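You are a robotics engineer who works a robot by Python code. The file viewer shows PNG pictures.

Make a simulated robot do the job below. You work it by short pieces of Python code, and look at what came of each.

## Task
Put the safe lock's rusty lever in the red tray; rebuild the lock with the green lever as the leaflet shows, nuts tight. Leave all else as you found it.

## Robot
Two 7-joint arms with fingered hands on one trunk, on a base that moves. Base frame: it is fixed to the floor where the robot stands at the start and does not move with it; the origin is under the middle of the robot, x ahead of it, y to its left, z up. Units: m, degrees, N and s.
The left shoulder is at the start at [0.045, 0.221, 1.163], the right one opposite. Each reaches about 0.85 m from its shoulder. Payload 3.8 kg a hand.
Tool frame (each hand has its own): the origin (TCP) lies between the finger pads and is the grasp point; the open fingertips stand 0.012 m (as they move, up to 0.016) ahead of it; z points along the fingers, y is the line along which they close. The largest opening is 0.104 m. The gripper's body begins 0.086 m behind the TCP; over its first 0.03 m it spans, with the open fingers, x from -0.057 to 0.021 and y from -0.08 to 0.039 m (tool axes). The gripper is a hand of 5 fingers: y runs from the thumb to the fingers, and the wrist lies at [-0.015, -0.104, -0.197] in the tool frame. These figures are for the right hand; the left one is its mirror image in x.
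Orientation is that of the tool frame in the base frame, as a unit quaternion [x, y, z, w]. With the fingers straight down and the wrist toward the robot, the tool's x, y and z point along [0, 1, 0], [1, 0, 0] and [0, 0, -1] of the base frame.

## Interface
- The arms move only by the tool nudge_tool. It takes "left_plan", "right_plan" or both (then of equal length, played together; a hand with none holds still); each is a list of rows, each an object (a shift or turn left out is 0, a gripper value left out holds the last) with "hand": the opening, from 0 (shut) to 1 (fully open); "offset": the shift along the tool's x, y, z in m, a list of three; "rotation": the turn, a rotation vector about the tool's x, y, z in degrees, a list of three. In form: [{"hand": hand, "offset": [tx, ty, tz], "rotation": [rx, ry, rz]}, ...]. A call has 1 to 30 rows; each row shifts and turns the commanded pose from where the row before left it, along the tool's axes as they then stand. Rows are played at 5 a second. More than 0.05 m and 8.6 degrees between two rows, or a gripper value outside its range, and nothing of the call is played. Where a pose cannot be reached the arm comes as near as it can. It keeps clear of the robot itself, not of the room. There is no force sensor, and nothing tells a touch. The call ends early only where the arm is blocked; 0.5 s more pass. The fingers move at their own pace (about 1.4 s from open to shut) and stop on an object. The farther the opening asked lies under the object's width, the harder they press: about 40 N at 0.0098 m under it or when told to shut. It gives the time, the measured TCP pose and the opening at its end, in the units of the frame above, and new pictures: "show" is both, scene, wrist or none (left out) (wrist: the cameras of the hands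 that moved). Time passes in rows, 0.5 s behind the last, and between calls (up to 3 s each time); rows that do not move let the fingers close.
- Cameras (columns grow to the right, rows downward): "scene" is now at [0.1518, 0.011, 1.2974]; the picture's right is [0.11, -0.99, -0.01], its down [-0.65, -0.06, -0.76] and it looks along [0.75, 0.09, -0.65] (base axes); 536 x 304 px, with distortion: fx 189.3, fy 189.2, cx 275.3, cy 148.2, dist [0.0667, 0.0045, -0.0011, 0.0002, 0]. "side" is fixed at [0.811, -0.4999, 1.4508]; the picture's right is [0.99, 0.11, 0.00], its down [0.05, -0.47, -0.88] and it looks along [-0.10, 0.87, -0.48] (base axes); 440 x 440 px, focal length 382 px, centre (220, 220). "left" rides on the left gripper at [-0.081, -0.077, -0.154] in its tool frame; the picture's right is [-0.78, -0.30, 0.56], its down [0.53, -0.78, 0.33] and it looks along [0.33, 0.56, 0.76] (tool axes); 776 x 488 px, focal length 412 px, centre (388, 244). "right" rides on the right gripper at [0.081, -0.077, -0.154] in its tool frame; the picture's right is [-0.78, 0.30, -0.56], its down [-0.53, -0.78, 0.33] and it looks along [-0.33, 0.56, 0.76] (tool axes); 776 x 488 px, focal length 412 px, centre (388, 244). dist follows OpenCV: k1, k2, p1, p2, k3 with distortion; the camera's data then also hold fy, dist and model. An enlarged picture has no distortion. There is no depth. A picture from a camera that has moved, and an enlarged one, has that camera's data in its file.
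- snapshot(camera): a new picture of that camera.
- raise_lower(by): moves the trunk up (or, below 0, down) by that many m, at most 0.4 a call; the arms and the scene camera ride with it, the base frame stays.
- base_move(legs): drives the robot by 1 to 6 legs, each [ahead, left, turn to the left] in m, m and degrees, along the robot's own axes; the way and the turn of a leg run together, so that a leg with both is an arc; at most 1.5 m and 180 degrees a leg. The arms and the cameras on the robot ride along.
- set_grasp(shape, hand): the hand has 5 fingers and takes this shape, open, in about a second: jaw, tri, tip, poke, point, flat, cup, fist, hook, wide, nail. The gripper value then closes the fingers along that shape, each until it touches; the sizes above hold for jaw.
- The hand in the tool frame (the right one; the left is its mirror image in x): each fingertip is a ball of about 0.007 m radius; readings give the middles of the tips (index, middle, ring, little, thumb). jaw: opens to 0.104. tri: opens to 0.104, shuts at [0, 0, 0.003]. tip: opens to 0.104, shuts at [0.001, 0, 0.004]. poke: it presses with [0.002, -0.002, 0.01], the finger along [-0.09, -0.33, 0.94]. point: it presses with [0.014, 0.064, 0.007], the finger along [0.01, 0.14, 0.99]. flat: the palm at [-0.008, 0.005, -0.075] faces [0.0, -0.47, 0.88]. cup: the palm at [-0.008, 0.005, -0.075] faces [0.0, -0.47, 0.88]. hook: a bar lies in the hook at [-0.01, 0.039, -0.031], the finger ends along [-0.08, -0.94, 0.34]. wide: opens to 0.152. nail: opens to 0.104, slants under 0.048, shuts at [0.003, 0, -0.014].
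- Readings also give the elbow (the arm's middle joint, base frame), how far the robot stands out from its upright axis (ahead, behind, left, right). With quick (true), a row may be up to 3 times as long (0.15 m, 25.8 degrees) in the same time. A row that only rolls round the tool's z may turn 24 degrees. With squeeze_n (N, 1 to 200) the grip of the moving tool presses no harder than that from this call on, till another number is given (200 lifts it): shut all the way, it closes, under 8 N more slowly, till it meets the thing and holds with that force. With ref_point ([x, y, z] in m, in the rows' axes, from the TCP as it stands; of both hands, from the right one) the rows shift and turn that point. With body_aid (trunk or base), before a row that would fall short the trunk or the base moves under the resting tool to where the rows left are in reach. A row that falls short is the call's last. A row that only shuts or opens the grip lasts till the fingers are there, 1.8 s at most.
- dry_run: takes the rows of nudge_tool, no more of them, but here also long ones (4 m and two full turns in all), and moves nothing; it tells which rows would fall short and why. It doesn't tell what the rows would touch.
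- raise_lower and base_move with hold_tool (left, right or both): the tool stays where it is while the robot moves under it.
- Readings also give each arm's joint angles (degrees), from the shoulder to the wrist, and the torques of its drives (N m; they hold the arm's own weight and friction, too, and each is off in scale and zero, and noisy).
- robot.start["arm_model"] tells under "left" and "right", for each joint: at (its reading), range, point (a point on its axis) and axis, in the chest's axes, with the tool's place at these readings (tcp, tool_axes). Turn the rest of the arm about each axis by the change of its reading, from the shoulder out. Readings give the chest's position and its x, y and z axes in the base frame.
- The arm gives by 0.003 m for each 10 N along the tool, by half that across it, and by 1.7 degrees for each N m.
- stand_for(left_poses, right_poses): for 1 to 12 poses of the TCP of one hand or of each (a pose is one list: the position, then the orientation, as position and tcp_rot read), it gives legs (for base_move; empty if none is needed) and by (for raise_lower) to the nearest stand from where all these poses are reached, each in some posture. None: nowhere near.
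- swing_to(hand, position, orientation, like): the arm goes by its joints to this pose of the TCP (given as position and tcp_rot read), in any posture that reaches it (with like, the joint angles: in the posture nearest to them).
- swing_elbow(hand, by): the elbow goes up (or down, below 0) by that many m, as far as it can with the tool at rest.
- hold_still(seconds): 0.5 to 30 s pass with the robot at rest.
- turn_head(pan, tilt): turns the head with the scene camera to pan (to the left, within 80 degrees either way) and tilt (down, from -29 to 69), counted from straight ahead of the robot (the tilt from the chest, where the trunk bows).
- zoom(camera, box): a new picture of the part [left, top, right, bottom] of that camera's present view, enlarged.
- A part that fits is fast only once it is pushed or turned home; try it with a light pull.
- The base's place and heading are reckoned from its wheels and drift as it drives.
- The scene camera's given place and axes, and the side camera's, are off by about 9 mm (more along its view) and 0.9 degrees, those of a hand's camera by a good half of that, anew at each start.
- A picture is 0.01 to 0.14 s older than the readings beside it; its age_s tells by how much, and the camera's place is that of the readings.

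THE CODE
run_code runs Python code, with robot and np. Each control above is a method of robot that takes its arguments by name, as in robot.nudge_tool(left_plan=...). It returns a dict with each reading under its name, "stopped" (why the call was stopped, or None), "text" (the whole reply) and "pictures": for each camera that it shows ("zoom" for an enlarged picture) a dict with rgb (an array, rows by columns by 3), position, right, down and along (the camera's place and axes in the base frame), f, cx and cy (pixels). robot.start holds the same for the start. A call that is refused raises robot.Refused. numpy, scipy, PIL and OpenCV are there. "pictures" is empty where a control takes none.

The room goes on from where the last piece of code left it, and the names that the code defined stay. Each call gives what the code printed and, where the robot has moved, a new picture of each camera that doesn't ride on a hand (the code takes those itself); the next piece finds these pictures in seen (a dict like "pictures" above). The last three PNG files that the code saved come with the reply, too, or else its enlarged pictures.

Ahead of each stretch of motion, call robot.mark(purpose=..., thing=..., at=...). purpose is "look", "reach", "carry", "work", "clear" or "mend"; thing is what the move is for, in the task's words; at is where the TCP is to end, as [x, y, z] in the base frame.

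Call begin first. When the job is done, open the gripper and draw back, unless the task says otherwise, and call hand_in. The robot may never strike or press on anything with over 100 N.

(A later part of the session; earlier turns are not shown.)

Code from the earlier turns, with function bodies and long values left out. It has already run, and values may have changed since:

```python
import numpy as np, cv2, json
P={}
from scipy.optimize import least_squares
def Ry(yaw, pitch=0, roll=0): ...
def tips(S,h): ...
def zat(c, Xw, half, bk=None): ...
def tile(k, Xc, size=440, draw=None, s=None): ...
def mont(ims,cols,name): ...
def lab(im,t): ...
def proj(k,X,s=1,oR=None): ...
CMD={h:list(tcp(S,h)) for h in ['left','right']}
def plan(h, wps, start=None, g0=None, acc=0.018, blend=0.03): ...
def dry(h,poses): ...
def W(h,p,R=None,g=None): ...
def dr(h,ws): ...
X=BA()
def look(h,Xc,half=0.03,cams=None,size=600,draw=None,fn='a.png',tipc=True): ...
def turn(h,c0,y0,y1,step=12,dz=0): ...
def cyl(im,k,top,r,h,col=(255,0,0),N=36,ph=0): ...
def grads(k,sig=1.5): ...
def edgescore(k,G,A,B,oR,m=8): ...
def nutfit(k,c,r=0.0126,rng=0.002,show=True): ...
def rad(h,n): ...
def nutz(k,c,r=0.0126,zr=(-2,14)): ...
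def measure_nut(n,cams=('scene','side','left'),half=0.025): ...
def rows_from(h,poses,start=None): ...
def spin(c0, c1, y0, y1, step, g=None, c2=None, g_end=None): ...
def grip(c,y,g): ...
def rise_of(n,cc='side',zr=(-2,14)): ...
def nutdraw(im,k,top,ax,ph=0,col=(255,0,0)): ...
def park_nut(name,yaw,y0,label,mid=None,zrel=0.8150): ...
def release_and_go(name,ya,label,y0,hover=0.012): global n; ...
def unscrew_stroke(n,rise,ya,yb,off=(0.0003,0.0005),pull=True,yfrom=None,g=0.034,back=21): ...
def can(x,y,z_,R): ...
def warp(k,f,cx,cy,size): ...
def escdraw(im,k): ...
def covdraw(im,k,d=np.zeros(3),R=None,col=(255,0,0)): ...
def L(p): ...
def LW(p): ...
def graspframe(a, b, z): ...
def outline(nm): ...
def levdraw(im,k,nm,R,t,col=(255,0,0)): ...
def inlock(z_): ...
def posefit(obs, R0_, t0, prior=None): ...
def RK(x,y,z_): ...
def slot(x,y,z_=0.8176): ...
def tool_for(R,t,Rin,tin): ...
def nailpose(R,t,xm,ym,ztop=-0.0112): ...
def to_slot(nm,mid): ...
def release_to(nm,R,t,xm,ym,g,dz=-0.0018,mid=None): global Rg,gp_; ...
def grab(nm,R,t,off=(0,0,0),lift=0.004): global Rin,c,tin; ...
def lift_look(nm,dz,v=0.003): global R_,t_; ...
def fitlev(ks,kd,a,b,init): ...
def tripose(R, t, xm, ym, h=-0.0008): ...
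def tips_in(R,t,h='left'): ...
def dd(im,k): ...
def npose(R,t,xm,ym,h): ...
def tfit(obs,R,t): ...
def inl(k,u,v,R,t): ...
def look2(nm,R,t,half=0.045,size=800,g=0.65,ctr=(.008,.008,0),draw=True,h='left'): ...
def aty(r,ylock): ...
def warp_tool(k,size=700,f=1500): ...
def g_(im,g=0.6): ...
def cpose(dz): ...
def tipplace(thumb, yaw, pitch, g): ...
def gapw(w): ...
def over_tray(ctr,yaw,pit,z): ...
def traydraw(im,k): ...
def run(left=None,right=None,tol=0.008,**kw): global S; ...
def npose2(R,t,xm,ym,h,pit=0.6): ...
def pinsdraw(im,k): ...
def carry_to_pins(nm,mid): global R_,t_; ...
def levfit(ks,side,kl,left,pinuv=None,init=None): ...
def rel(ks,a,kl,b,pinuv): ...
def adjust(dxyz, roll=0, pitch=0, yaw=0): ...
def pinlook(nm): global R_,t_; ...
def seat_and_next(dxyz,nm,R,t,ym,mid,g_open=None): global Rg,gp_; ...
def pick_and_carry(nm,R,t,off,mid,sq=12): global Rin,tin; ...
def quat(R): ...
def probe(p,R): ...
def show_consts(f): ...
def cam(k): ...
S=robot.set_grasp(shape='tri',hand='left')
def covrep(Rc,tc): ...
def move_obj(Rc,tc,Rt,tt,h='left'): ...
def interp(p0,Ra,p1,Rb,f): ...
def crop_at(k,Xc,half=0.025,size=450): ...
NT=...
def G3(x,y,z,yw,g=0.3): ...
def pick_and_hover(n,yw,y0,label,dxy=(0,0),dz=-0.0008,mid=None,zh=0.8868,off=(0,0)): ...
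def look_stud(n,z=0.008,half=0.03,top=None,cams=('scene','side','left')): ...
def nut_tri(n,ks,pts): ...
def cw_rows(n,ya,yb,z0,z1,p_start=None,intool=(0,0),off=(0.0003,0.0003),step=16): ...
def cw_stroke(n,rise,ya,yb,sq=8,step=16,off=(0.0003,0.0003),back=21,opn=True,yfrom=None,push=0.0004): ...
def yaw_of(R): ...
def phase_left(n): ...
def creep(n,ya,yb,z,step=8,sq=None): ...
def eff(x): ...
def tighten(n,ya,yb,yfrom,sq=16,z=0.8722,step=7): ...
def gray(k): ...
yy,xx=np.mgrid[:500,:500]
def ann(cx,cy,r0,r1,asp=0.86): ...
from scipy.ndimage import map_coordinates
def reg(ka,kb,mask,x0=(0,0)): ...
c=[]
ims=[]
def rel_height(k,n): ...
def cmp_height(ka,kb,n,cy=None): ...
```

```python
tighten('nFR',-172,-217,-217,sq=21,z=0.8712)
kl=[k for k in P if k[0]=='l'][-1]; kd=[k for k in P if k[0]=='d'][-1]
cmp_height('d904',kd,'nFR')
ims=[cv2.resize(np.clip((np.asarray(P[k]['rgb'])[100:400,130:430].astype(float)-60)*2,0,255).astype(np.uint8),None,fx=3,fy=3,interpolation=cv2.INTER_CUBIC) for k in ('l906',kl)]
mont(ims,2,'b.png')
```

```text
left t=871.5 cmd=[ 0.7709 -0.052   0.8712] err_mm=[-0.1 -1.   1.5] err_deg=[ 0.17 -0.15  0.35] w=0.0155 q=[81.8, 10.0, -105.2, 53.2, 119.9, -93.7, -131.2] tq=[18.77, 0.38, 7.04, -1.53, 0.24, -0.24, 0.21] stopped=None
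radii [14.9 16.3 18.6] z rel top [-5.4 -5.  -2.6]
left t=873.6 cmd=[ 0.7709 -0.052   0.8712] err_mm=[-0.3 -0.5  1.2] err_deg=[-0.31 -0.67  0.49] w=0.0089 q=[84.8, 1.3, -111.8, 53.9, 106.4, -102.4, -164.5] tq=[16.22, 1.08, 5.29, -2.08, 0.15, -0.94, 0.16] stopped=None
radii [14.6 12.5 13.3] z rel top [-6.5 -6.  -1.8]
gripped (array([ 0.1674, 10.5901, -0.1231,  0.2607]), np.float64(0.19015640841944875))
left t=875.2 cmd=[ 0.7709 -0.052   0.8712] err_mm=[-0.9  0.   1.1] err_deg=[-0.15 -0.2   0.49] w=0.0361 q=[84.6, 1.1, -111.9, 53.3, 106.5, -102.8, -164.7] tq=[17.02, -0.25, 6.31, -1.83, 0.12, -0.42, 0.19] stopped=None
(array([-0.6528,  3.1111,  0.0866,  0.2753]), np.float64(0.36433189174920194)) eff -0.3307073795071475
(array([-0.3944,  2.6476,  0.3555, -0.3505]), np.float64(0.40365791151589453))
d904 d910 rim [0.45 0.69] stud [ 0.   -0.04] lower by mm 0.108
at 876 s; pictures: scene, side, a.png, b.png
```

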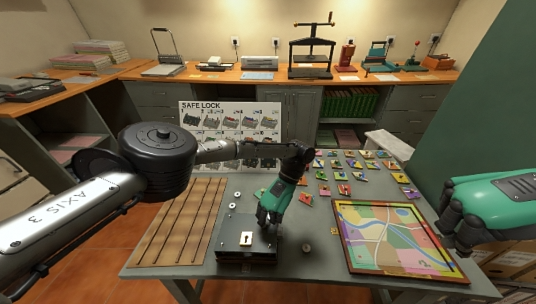

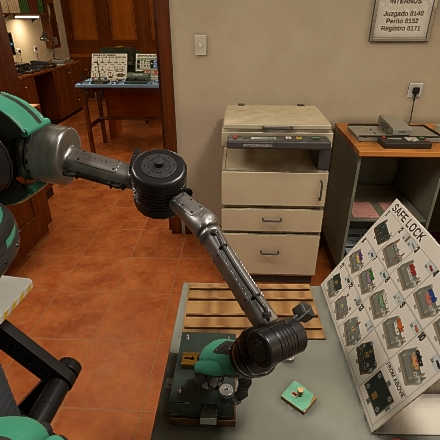

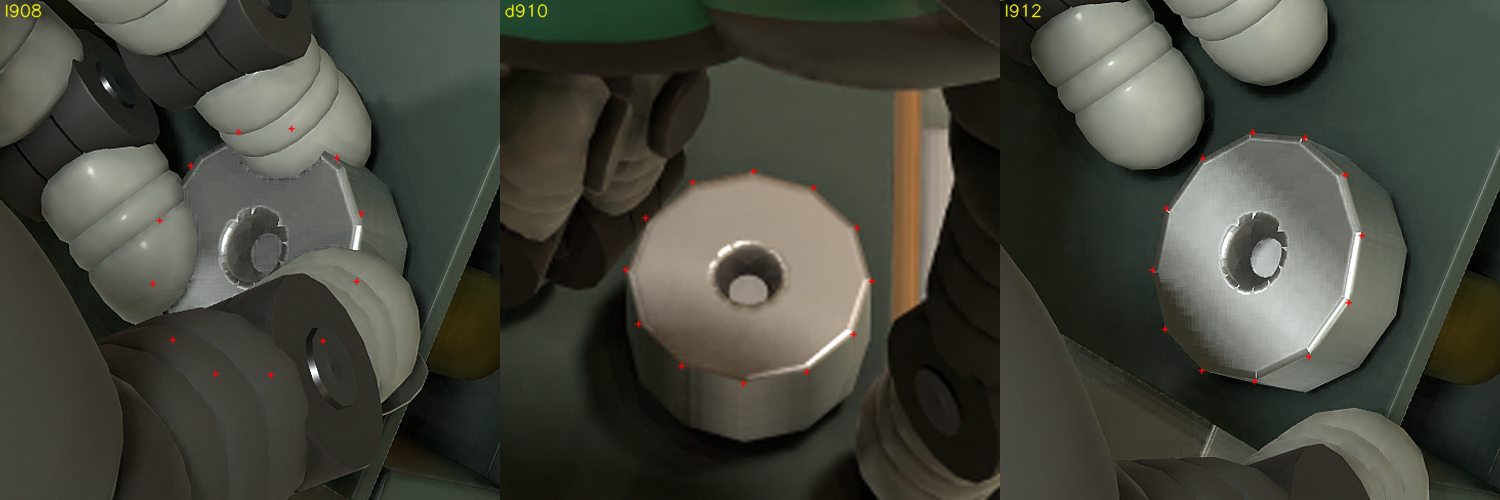

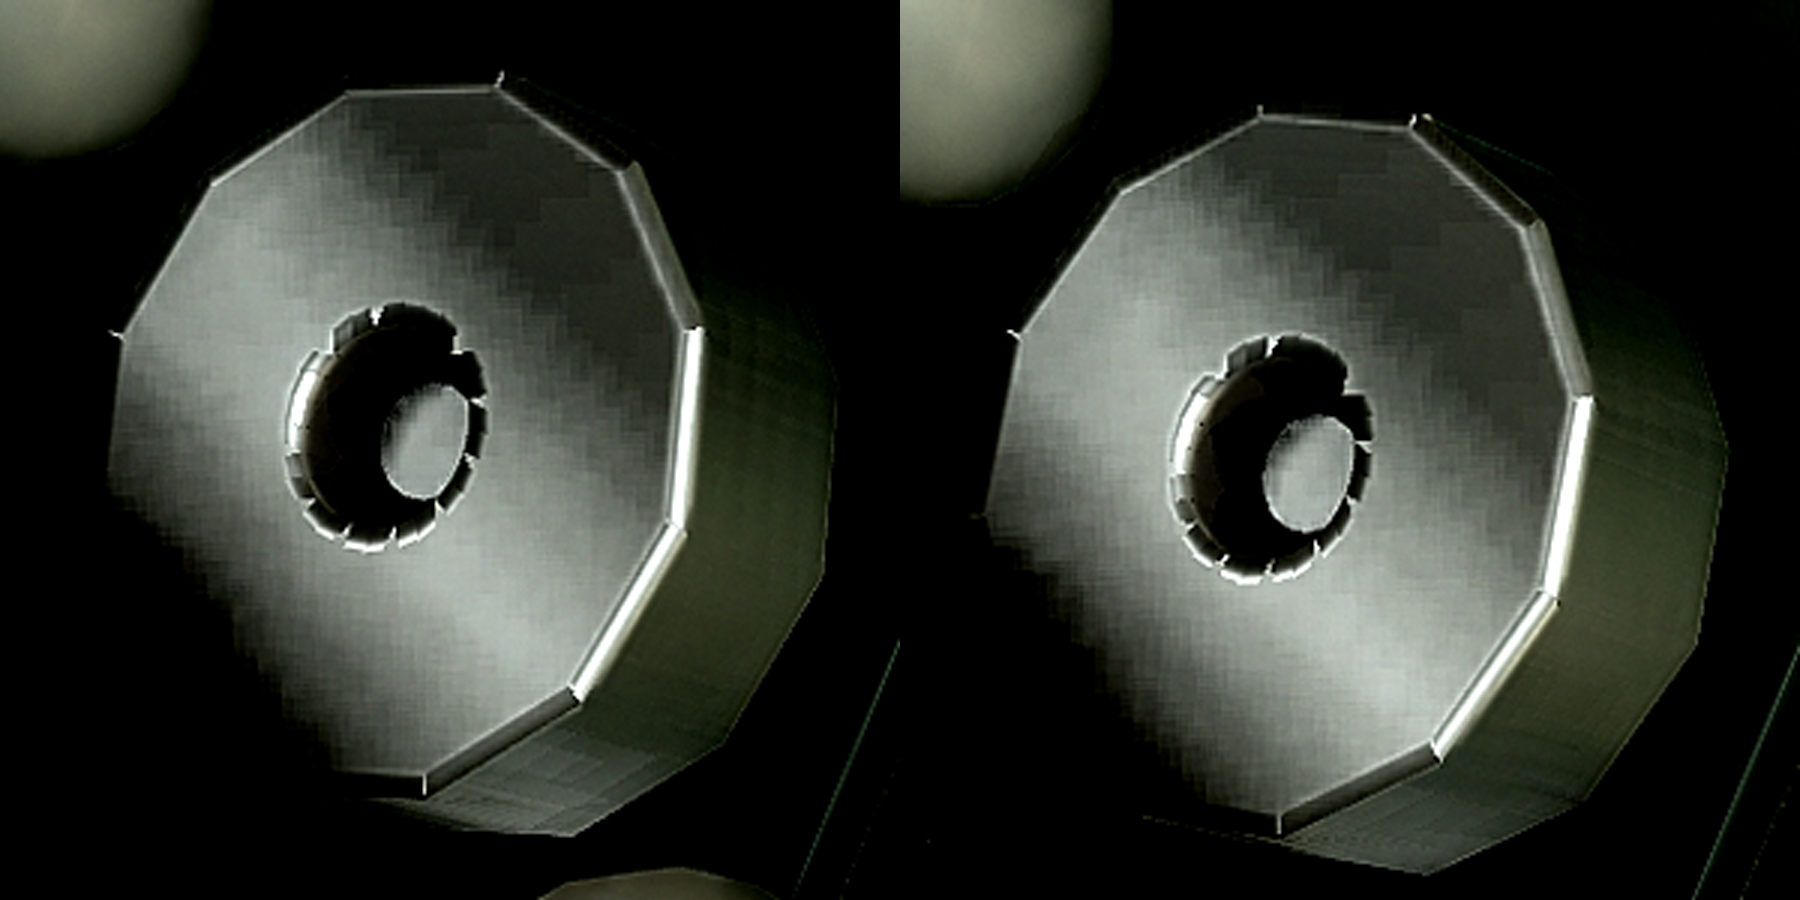

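```python
n='nNR'; c=NT[n]; s=X[n]
for yw in (-85,-60):
    print(yw); dr('left',[G3(0.771,-0.052,0.905,-210),G3(0.745,-0.11,0.905,-150),G3(c[0],c[1],0.87,yw),G3(c[0],c[1],0.8139,yw),G3(c[0],c[1],0.895,yw+40),G3(s[0],s[1],0.90,55),G3(s[0],s[1],0.877,55),G3(s[0],s[1],0.877,-40),G3(s[0],s[1],0.877,-130),G3(s[0],s[1],0.877,-225)])
```

```text
-85
   every row is in reach
-60
   every row is in reach
at 878 s; pictures: scene, side
```

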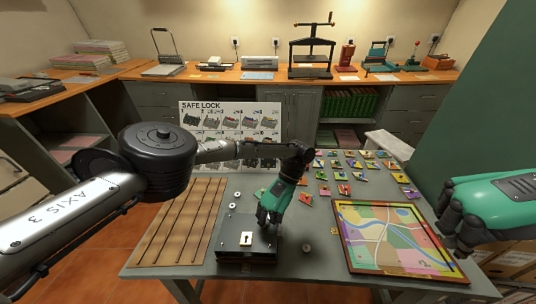

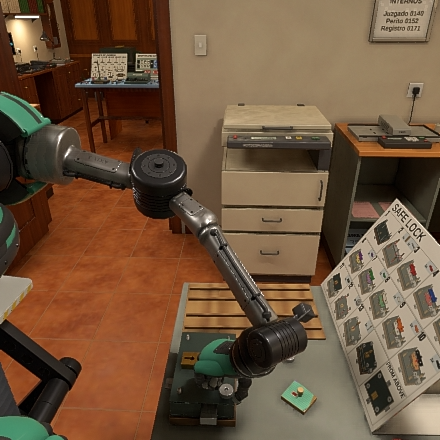

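```python
def reach_nut(n,ycur,yw,label,mid):
    c=NT[n]; p0=CMD['left'][0].copy()
    robot.mark(purpose='reach',thing=label,at=[float(c[0]),float(c[1]),0.814])
    f=lambda a: Ry(ycur+a*(yw-ycur))
    run(left=plan('left',[(np.array([p0[0],p0[1],0.897]),f(0.1),0.036,0.012),(np.array(mid),f(0.5),0.036,0.035),(np.array([c[0],c[1],0.885]),f(0.85),0.036,0.04),(np.array([c[0],c[1],0.84]),Ry(yw),0.036,0.03),(np.array([c[0],c[1],0.8147]),Ry(yw),0.036,0.01)],blend=0.018))
    T=tips(S,'left')[[0,1,4]]; print(np.round((T-c)*1000,1), np.round(np.linalg.norm((T-c)[:,:2],axis=1)*1000,1))
    look('left',c,half=0.035,cams=('scene','left'),size=600)
reach_nut('nNR',-217,-85,'near-right nut',(0.745,-0.11,0.905))
```

```text
left t=884.9 cmd=[ 0.7195 -0.1613  0.8147] err_mm=[ 1.8 -2.   1.3] err_deg=[ 0.   -0.11 -0.07] w=0.0368 q=[88.3, 19.4, -123.8, 91.5, 100.5, -19.1, -23.6] tq=[15.93, 0.92, 8.48, -0.03, -0.01, 0.7, 0.21] stopped=None
[[ -3.9 -27.6  -2.1]
 [ 13.2 -26.1  -1.6]
 [  0.   22.7  -0.6]] [27.9 29.2 22.7]
at 885 s; pictures: scene, side, a.png
```

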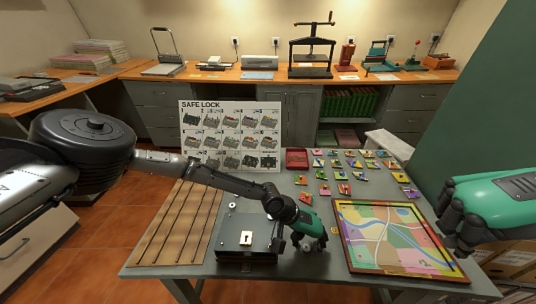

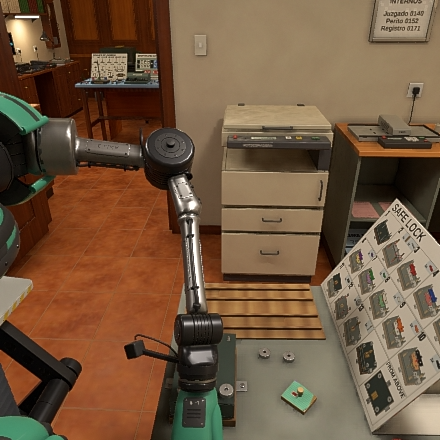

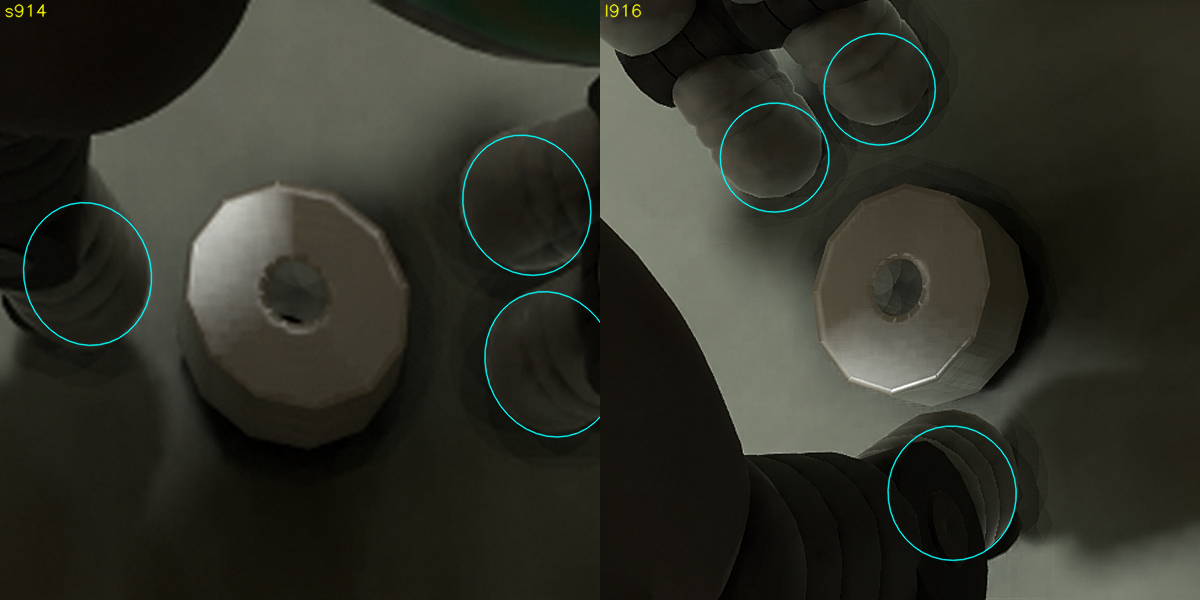

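```python
pick_and_hover('nNR',-85,55,'near-right nut',dxy=(-0.0012,0.0016),dz=-0.0020,mid=(0.70,-0.10,0.903))
ks=look_stud('nNR',top=X['nNR']+[0,0,0.0129]); print(ks)
```

```text
left t=888.7 cmd=[ 0.7183 -0.1597  0.8127] err_mm=[-0.3 -0.5  1.3] err_deg=[ 0.   -0.11 -0.07] w=0.0199 q=[88.3, 19.5, -124.2, 91.8, 100.0, -18.6, -23.1] tq=[15.02, 0.21, 8.46, -0.37, 0.08, 0.67, 0.16] stopped=None
[[ -9.2 -15.6  -2.2]
 [  8.4 -12.4  -4. ]
 [ -3.5  19.2  -3. ]]
left t=895.3 cmd=[ 0.687  -0.0576  0.8868] err_mm=[-0.4  0.8  2.1] err_deg=[-0.18 -0.18  0.31] w=0.0176 q=[80.8, 17.6, -106.9, 110.9, 54.3, -108.5, 152.5] tq=[13.44, 0.53, 8.34, 1.47, -0.45, -0.44, 0.15] stopped=None
['s918', 'd920', 'l922']
at 896 s; pictures: scene, side, a.png
```

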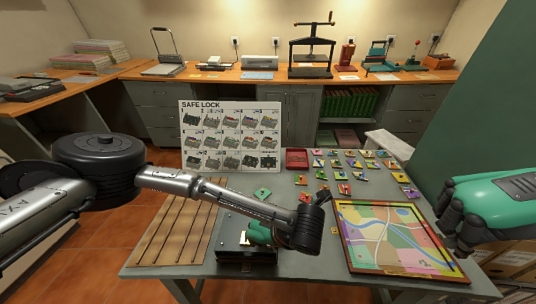

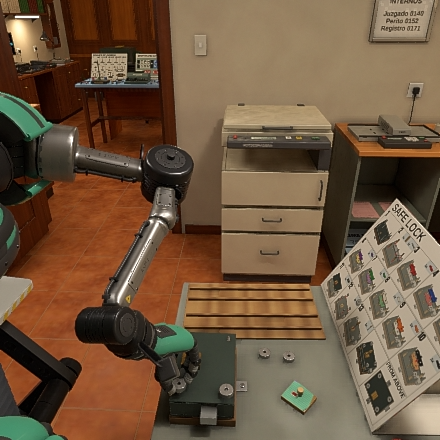

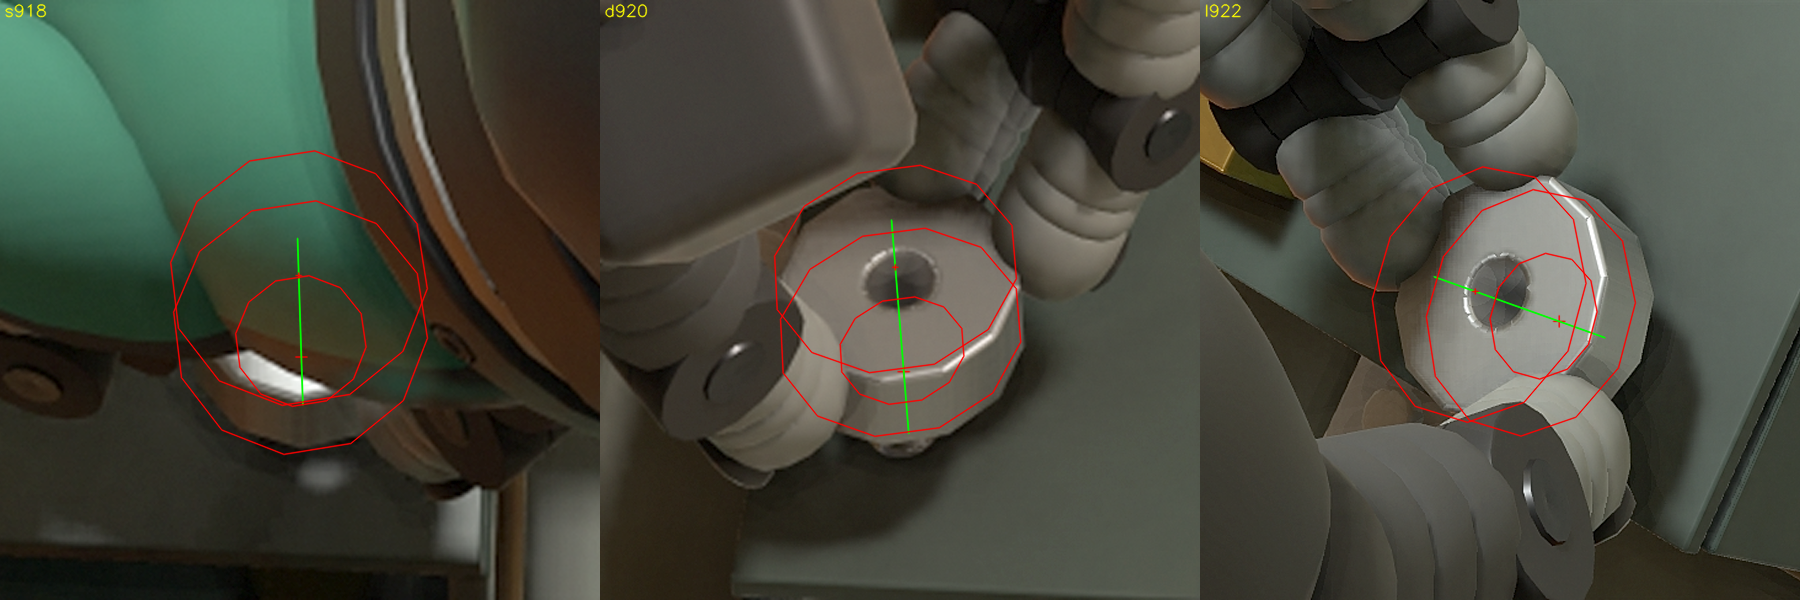

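```python
q=nut_tri('nNR',ks,[None,(300,278),(297,291)])
def lower_nut(n,dxy,dz):
    p=CMD['left'][0].copy(); R=CMD['left'][1].copy(); p1=p+[dxy[0],dxy[1],0]
    run(left=[W('left',p1+[0,0,-dz*f],R,0.0) for f in (0.06,0.22,0.44,0.66,0.87,1.0)])
    ks=look_stud(n,z=0.003,top=X[n]+[0,0,0.003]); print(ks); return ks
ks=lower_nut('nNR',(-0.0004,0.0),0.0092)
```

```text
all [ 2.2 -6.8 19.7] [0.25 0.25]
in tool [-6.5 -4.8 -4.7]
left t=899.3 cmd=[ 0.6866 -0.0576  0.8776] err_mm=[-0.3  0.8  1.1] err_deg=[-0.03 -0.11  0.45] w=0.0155 q=[79.9, 17.2, -107.5, 110.1, 53.5, -107.9, 152.6] tq=[13.77, -0.86, 9.37, 1.12, -0.91, -0.06, 0.26] stopped=None
['s924', 'd926', 'l928']
at 900 s; pictures: scene, side, a.png
```

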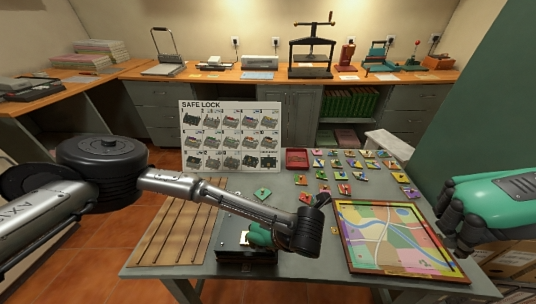

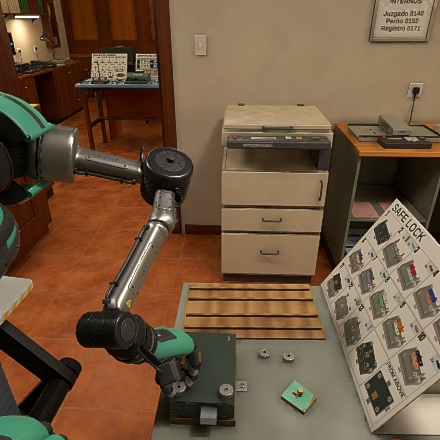

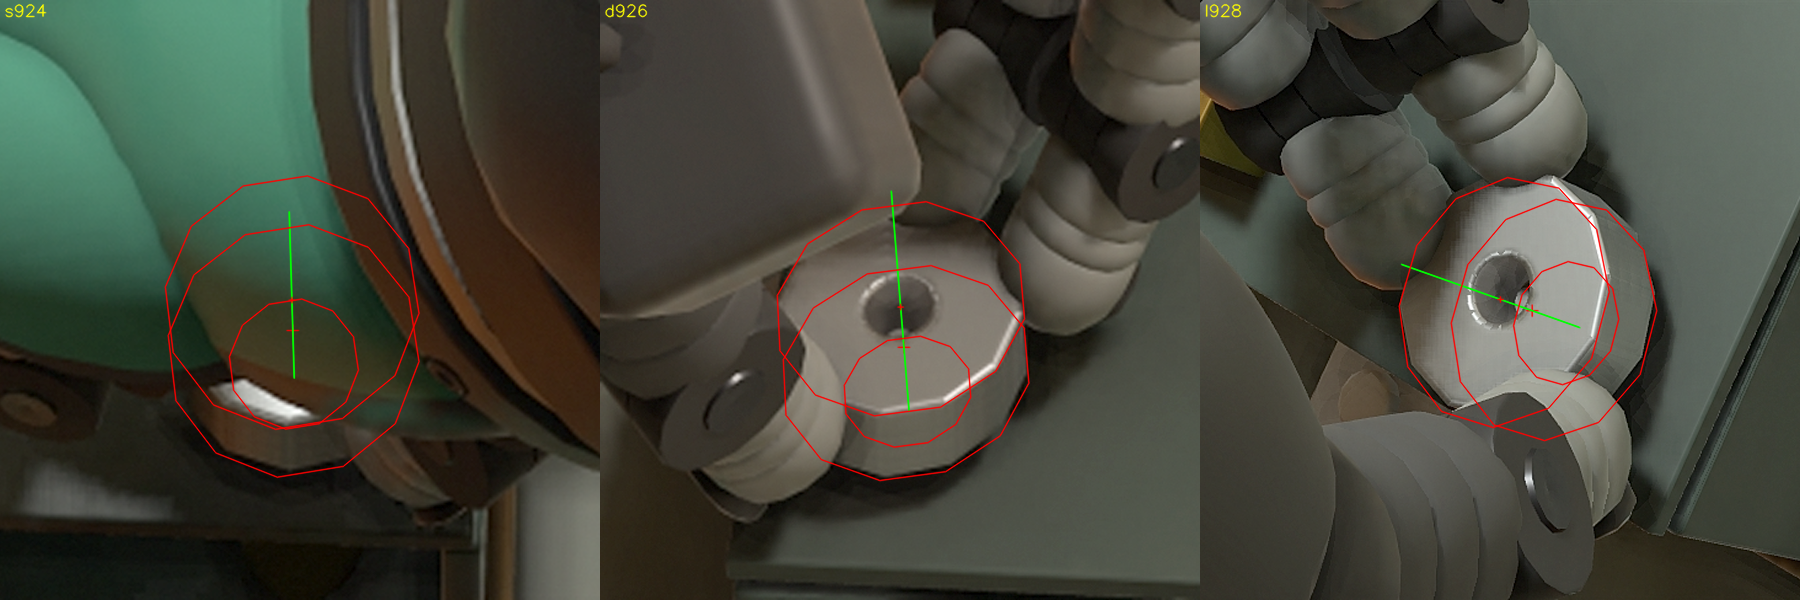

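```python
def first_stroke(n,ya,yb,label):
    robot.mark(purpose='work',thing=label,at=[float(X[n][0]),float(X[n][1]),0.874])
    z=CMD['left'][0][2]
    rows=cw_rows(n,ya,yb,z-0.0014,z-0.0024,p_start=CMD['left'][0].copy(),intool=(-0.001,-0.0003))
    run(left=rows+[(rows[-1][0],rows[-1][1],0.034/0.104)],squeeze_n=8)
    return state(n)
def state(n,zr=(-2,5)):
    r1=rise_of(X[n],zr=zr); print('side',np.round(r1[0],2),round(r1[1],2),'eff',round(eff(r1[0]),2))
    k=zat('left',X[n],0.025); tile(k,None,500); r2=nutz(k,X[n],zr=zr); print('left',np.round(r2[0],2),round(r2[1],2))
    k=zat('scene',X[n],0.025); im=tile(k,None,500)
    mont([r1[2],r2[2],im],3,'a.png'); return r1,r2
_=first_stroke('nNR',55,-225,'near-right nut')
```

```text
left t=906.0 cmd=[ 0.6864 -0.0578  0.8752] err_mm=[-0.8 -1.3  1.3] err_deg=[-0.06 -0.15  0.28] w=0.0346 q=[92.6, 6.7, -118.7, 81.8, 111.3, -94.3, -154.1] tq=[15.79, 0.94, 7.6, -1.39, 0.32, -0.46, 0.17] stopped=None
side [ 2.2   1.04 -0.07  0.11] 0.37 eff 2.33
left [ 3.79  2.15 -0.42  0.52] 0.42
at 908 s; pictures: scene, side, a.png
```

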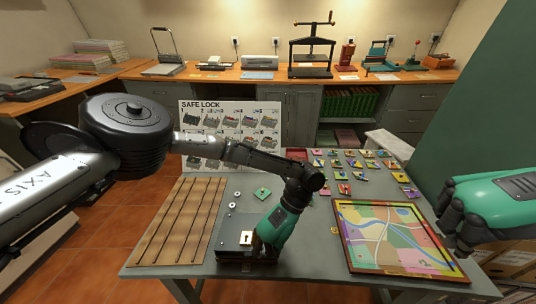

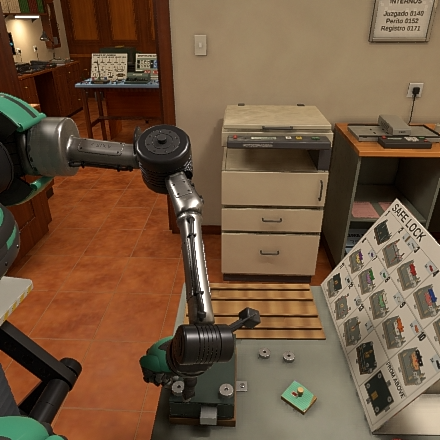

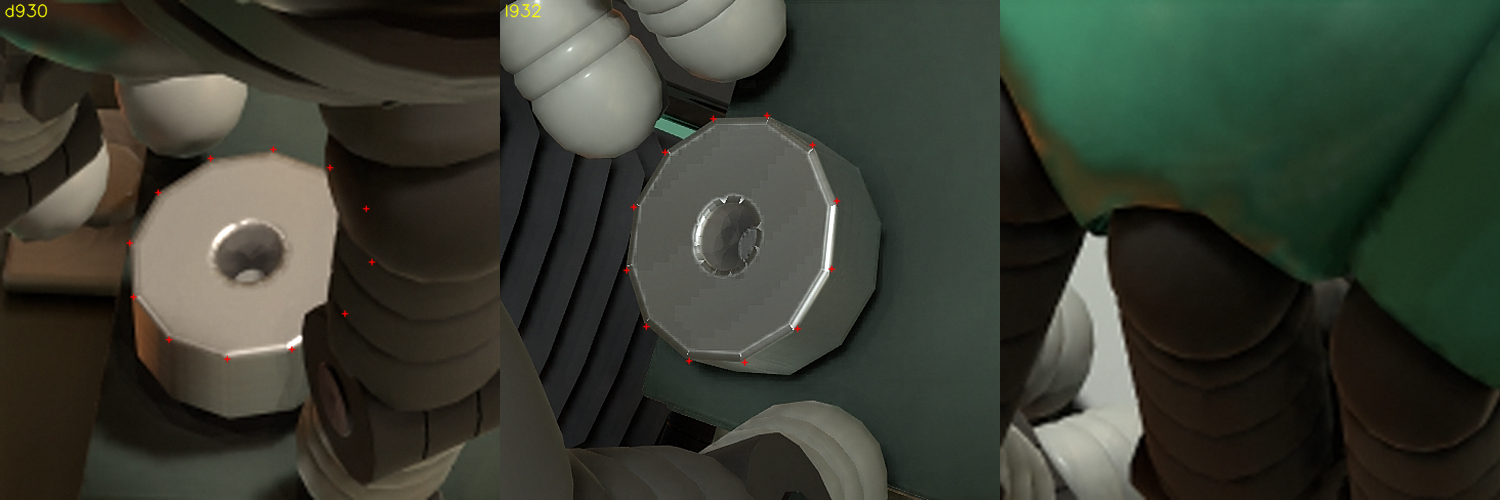

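```python
cw_stroke('nNR',1.9,55,-225); r=rise_of(X['nNR'],zr=(-2,5)); print(r[:2],eff(r[0]))
assert 1.2<eff(r[0])<1.9
cw_stroke('nNR',1.0,55,-225); r=rise_of(X['nNR'],zr=(-2,5)); print(r[:2],eff(r[0]))
assert 0.4<eff(r[0])<1.2
cw_stroke('nNR',0.0,55,-225,sq=11); _=state('nNR')
```

```text
left t=916.3 cmd=[ 0.6873 -0.0573  0.8755] err_mm=[-0.4 -0.4  1.9] err_deg=[ 0.01 -0.36  0.2 ] w=0.0177 q=[68.5, 19.5, -98.0, 109.6, 42.2, -114.6, 145.5] tq=[12.6, -0.88, 7.94, 2.45, -0.54, -0.2, 0.19] stopped=None
radii [17.1 16.1 18. ] z rel top [-2.9 -2.3 -1.8]
left t=922.8 cmd=[ 0.6873 -0.0573  0.8743] err_mm=[-1.3 -1.1  0.5] err_deg=[-0.38 -0.28  0.03] w=0.0347 q=[91.4, 7.2, -117.5, 81.6, 109.7, -95.1, -154.1] tq=[15.6, 0.43, 7.62, -1.12, 0.32, -0.45, 0.18] stopped=None
(array([ 1.3452, 27.0315, -0.1267,  0.1448]), np.float64(0.39279588431766654)) 1.5145096910894797
left t=929.7 cmd=[ 0.6873 -0.0573  0.8746] err_mm=[-1.3 -1.1  0.7] err_deg=[-0.25 -0.4   0.2 ] w=0.0186 q=[68.9, 19.4, -98.4, 109.5, 42.7, -114.4, 145.9] tq=[13.05, -0.38, 7.97, 2.31, -0.35, -0.43, 0.15] stopped=None
radii [16.1 16.1 20. ] z rel top [-3.9 -2.9 -2.3]
left t=936.2 cmd=[ 0.6873 -0.0573  0.8734] err_mm=[-1.9 -0.5  1.2] err_deg=[ 0.04 -0.11  0.03] w=0.0315 q=[91.8, 6.9, -117.8, 81.5, 110.3, -95.2, -154.1] tq=[15.78, 0.49, 7.6, -1.32, 0.31, -0.46, 0.19] stopped=None
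(array([ 0.5745, 22.2149, -0.0969,  0.1408]), np.float64(0.3759707224645623)) 0.7392711841641172
left t=943.2 cmd=[ 0.6873 -0.0573  0.8736] err_mm=[-2.3 -0.6  0.7] err_deg=[ 0.22 -0.43 -0.17] w=0.0176 q=[68.3, 19.4, -97.9, 109.6, 41.9, -114.8, 145.3] tq=[12.87, -0.87, 8.26, 2.55, -0.45, -0.45, 0.17] stopped=None
radii [14.6 16.8 18.9] z rel top [-3.1 -3.3 -3.1]
left t=949.4 cmd=[ 0.6873 -0.0573  0.8732] err_mm=[-2.2 -0.2  1.1] err_deg=[-0.04  0.11 -0.08] w=0.033 q=[90.8, 6.9, -117.4, 80.9, 109.6, -95.5, -154.5] tq=[15.56, 0.97, 7.64, -1.27, 0.29, -0.48, 0.19] stopped=None
side [-0.15 13.5  -0.03  0.13] 0.36 eff 0.01
left [ 0.89 13.51 -0.56  0.7 ] 0.45
at 951 s; pictures: scene, side, a.png
```

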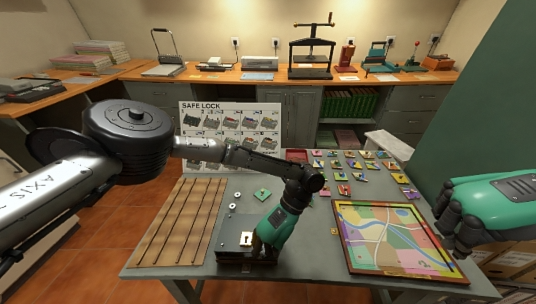

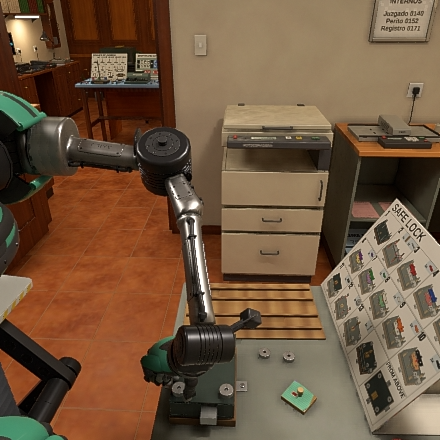

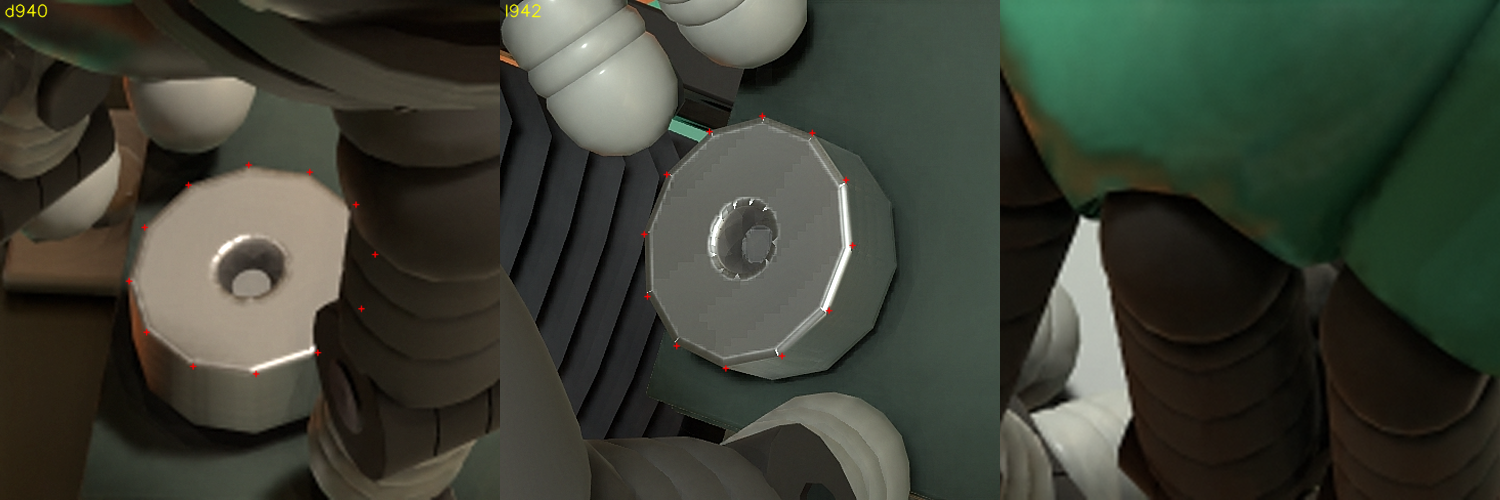

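```python
def notch(k): return cv2.resize(np.clip((np.asarray(P[k]['rgb'])[160:320,165:325].astype(float)-30)*2.0,0,255).astype(np.uint8),None,fx=4,fy=4,interpolation=cv2.INTER_CUBIC)
def lastk(c): return [k for k in P if k[0]==c][-1]
def tighten(n,ya,yb,yfrom,sq=17,z=0.8718,step=9,off=(0.0003,0.0003)):
    k0=lastk('l'); d0=lastk('d')
    c=np.array([X[n][0]+off[0],X[n][1]+off[1],z])
    rows=spin(None,CMD['left'][0].copy(),yfrom,ya,20,g=0.034,c2=c,g_end=0.031)
    run(left=rows+grip(c,ya,0.0),squeeze_n=sq); rad('left',X[n])
    rows=cw_rows(n,ya,yb,z,z,step=step,off=off)
    run(left=rows); rad('left',X[n])
    run(left=[(rows[-1][0],rows[-1][1],0.034/0.104)])
    state(n,zr=(-2,2)); mont([notch(k0),notch(lastk('l'))],2,'b.png'); cmp_height(d0,lastk('d'),n)
tighten('nNR',-115,-225,-225,off=(0.0012,0.0006))
```

```text
left t=956.3 cmd=[ 0.6882 -0.057   0.8718] err_mm=[ 0.4 -0.6  2.2] err_deg=[-0.27 -0.17 -0.18] w=0.0192 q=[90.8, 38.1, -117.1, 100.4, 124.0, -44.7, -76.1] tq=[14.06, 0.53, 9.37, 0.37, 0.86, 0.16, 0.18] stopped=None
radii [16.9 16.8 16.8] z rel top [-3.  -3.  -1.4]
left t=959.8 cmd=[ 0.6882 -0.057   0.8718] err_mm=[-0.5 -1.4  2.7] err_deg=[0.   0.   0.39] w=0.0175 q=[90.8, 7.0, -117.4, 80.7, 109.6, -95.4, -154.2] tq=[16.54, 1.06, 7.19, -2.29, -0.47, -0.88, 0.26] stopped=None
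radii [16.  16.9 17.1] z rel top [-3.2 -3.4 -0.9]
left t=961.4 cmd=[ 0.6882 -0.057   0.8718] err_mm=[-0.1 -0.9  3. ] err_deg=[-0.06 -0.15  0.03] w=0.0327 q=[90.8, 7.0, -117.4, 80.8, 109.4, -95.5, -154.4] tq=[15.59, 0.21, 7.61, -1.16, 0.31, -0.45, 0.18] stopped=None
side [-0.25  4.23 -0.33  0.06] 0.41 eff -0.18
left [ 0.71  6.89 -0.47  1.13] 0.4
d940 d946 rim [ 0.4  -0.07] stud [0.01 0.05] lower by mm -0.017
at 964 s; pictures: scene, side, a.png, b.png
```

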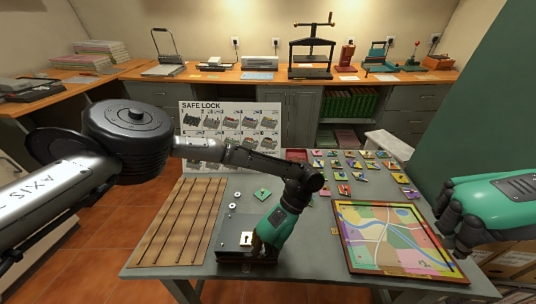

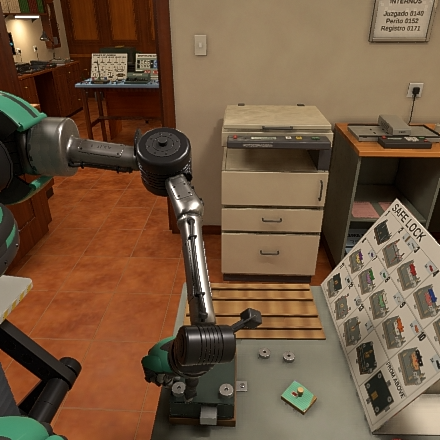

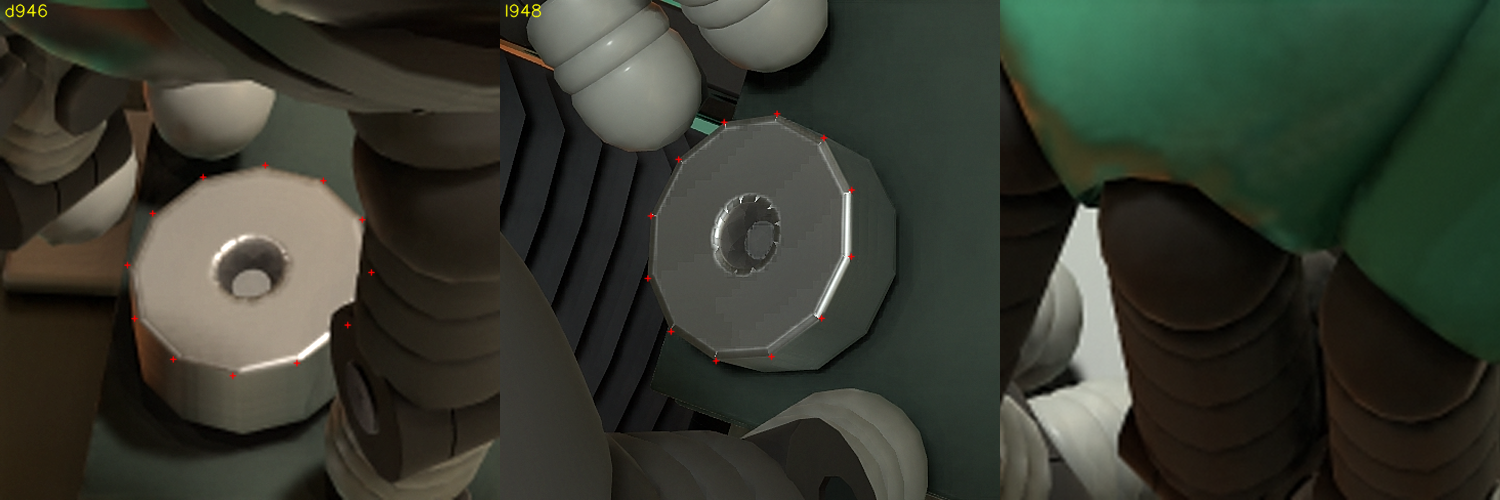

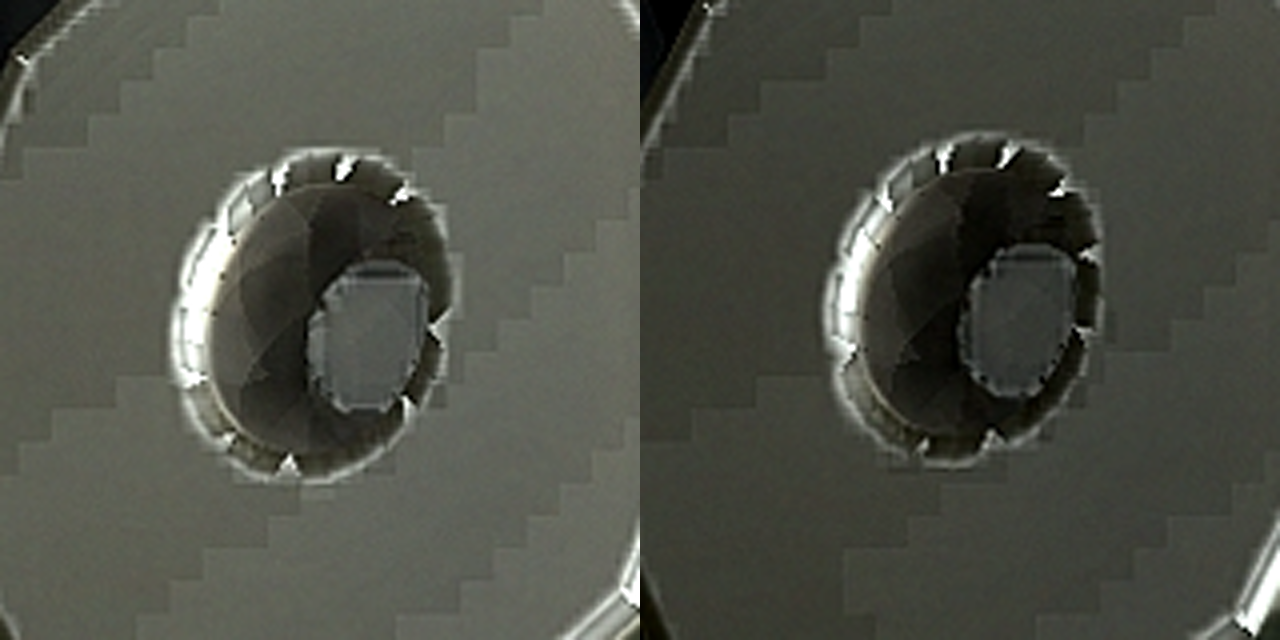

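```python
n='nFL'; c=NT[n]; s=X[n]
for ya,yb in ((45,-195),(55,-205),(60,-215)):
    yw=-90
    print(ya,yb); dr('left',[G3(0.688,-0.057,0.905,-215),G3(0.76,0.02,0.912,-150),G3(c[0],c[1],0.885,-105),G3(c[0],c[1],0.8139,yw),G3(c[0],c[1],0.895,yw+40),G3(s[0],s[1],0.90,ya),G3(s[0],s[1],0.877,ya),G3(s[0],s[1],0.877,-40),G3(s[0],s[1],0.877,-130),G3(s[0],s[1],0.877,yb),G3(s[0],s[1],0.877,-130),G3(s[0],s[1],0.877,-40),G3(s[0],s[1],0.877,ya)])
```

```text
45 -195
   every row is in reach
55 -205
   every row is in reach
60 -215
   every row is in reach
at 966 s; pictures: scene, side
```

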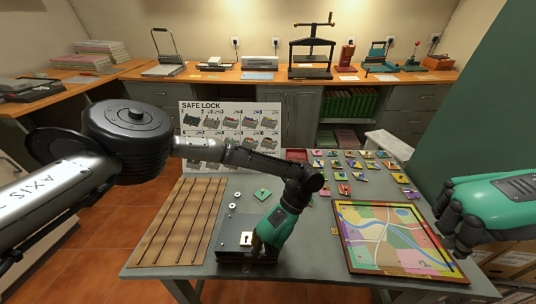

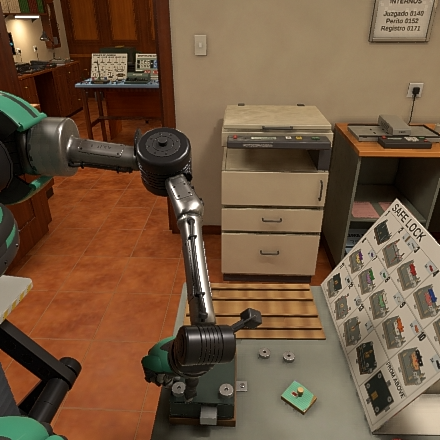

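```python
reach_nut('nFL',-225,-90,'far-left nut',(0.76,0.02,0.912))
look('left',NT['nFL'],half=0.035,cams=('scene','side','left'),size=600)
```

```text
left t=972.2 cmd=[0.8395 0.097  0.8147] err_mm=[-1.3 -1.2  4. ] err_deg=[ 0.   -0.23 -0.23] w=0.0342 q=[79.7, 40.1, -110.8, 63.0, 138.6, -51.9, -92.4] tq=[16.71, 2.03, 7.97, -1.08, 0.54, 0.11, 0.17] stopped=None
[[-10.  -26.2   1.3]
 [  7.7 -26.    1.5]
 [ -0.3  25.1   2. ]] [28.  27.2 25.1]
at 974 s; pictures: scene, side, a.png
```

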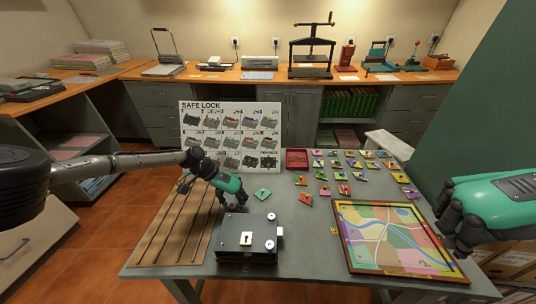

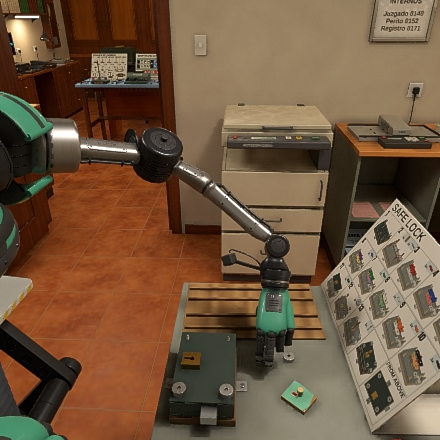

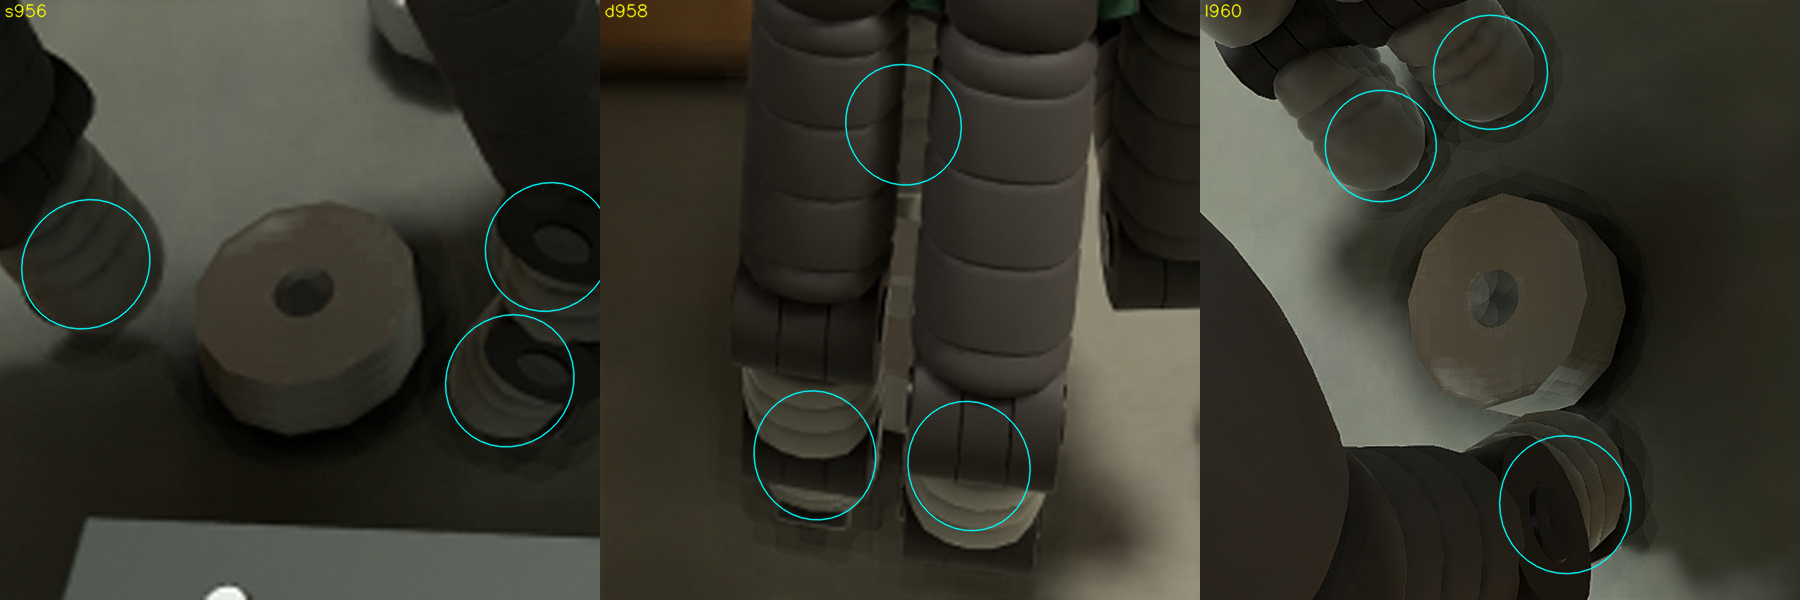

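```python
p=CMD['left'][0]+np.array([0.0006,0.0008,-0.0045])
run(left=[W('left',p,Ry(-90),0.034)])
T=tips(S,'left')[[0,1,4]]; dzz=float(np.mean((T-NT['nFL'])[:,2])); print(dzz)
pick_and_hover('nFL',-90,55,'far-left nut',dxy=(0,0),dz=float(np.clip(-0.0042-dzz,-0.002,0)),mid=(0.80,0.085,0.905))
ks=look_stud('nFL',top=X['nFL']+[0,0,0.0129]); print(ks)
```

```text
left t=976.0 cmd=[0.8401 0.0978 0.8102] err_mm=[-1.9  0.7  3.8] err_deg=[ 0.   -0.11 -0.11] w=0.0327 q=[78.9, 39.6, -110.4, 61.7, 138.7, -52.2, -93.1] tq=[16.7, 1.44, 8.04, -1.11, 0.71, 0.08, 0.15] stopped=None
-0.0032670081326503877
left t=977.4 cmd=[0.8401 0.0978 0.8093] err_mm=[-1.5  0.2  4.6] err_deg=[ 0.   -0.23 -0.23] w=0.0181 q=[78.8, 39.5, -110.3, 61.7, 138.7, -52.1, -93.1] tq=[16.26, 1.6, 7.73, -1.61, 0.66, 0.04, 0.14] stopped=None
[[ -9.6 -13.6  -3.9]
 [  7.6 -15.1  -3.8]
 [ -0.9  17.9  -3.3]]
left t=981.1 cmd=[0.8206 0.0916 0.8999] err_mm=[-0.2  0.2  3.7] err_deg=[-0.09 -0.07 -0.01] w=0.0174 q=[96.1, 58.4, -118.5, 111.4, 45.4, -41.2, 62.6] tq=[13.27, 0.77, 9.77, -0.09, -0.48, 0.36, 0.14] stopped=None
left t=984.7 cmd=[0.7625 0.0754 0.8868] err_mm=[-0.5 -1.   4.9] err_deg=[-0.07 -0.22  0.09] w=0.0174 q=[83.6, 40.8, -106.9, 112.7, 46.4, -97.1, 133.7] tq=[13.69, 0.86, 8.25, 0.77, -0.78, -0.27, 0.21] stopped=None
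['s962', 'd964', 'l966']
at 985 s; pictures: scene, side, a.png
```

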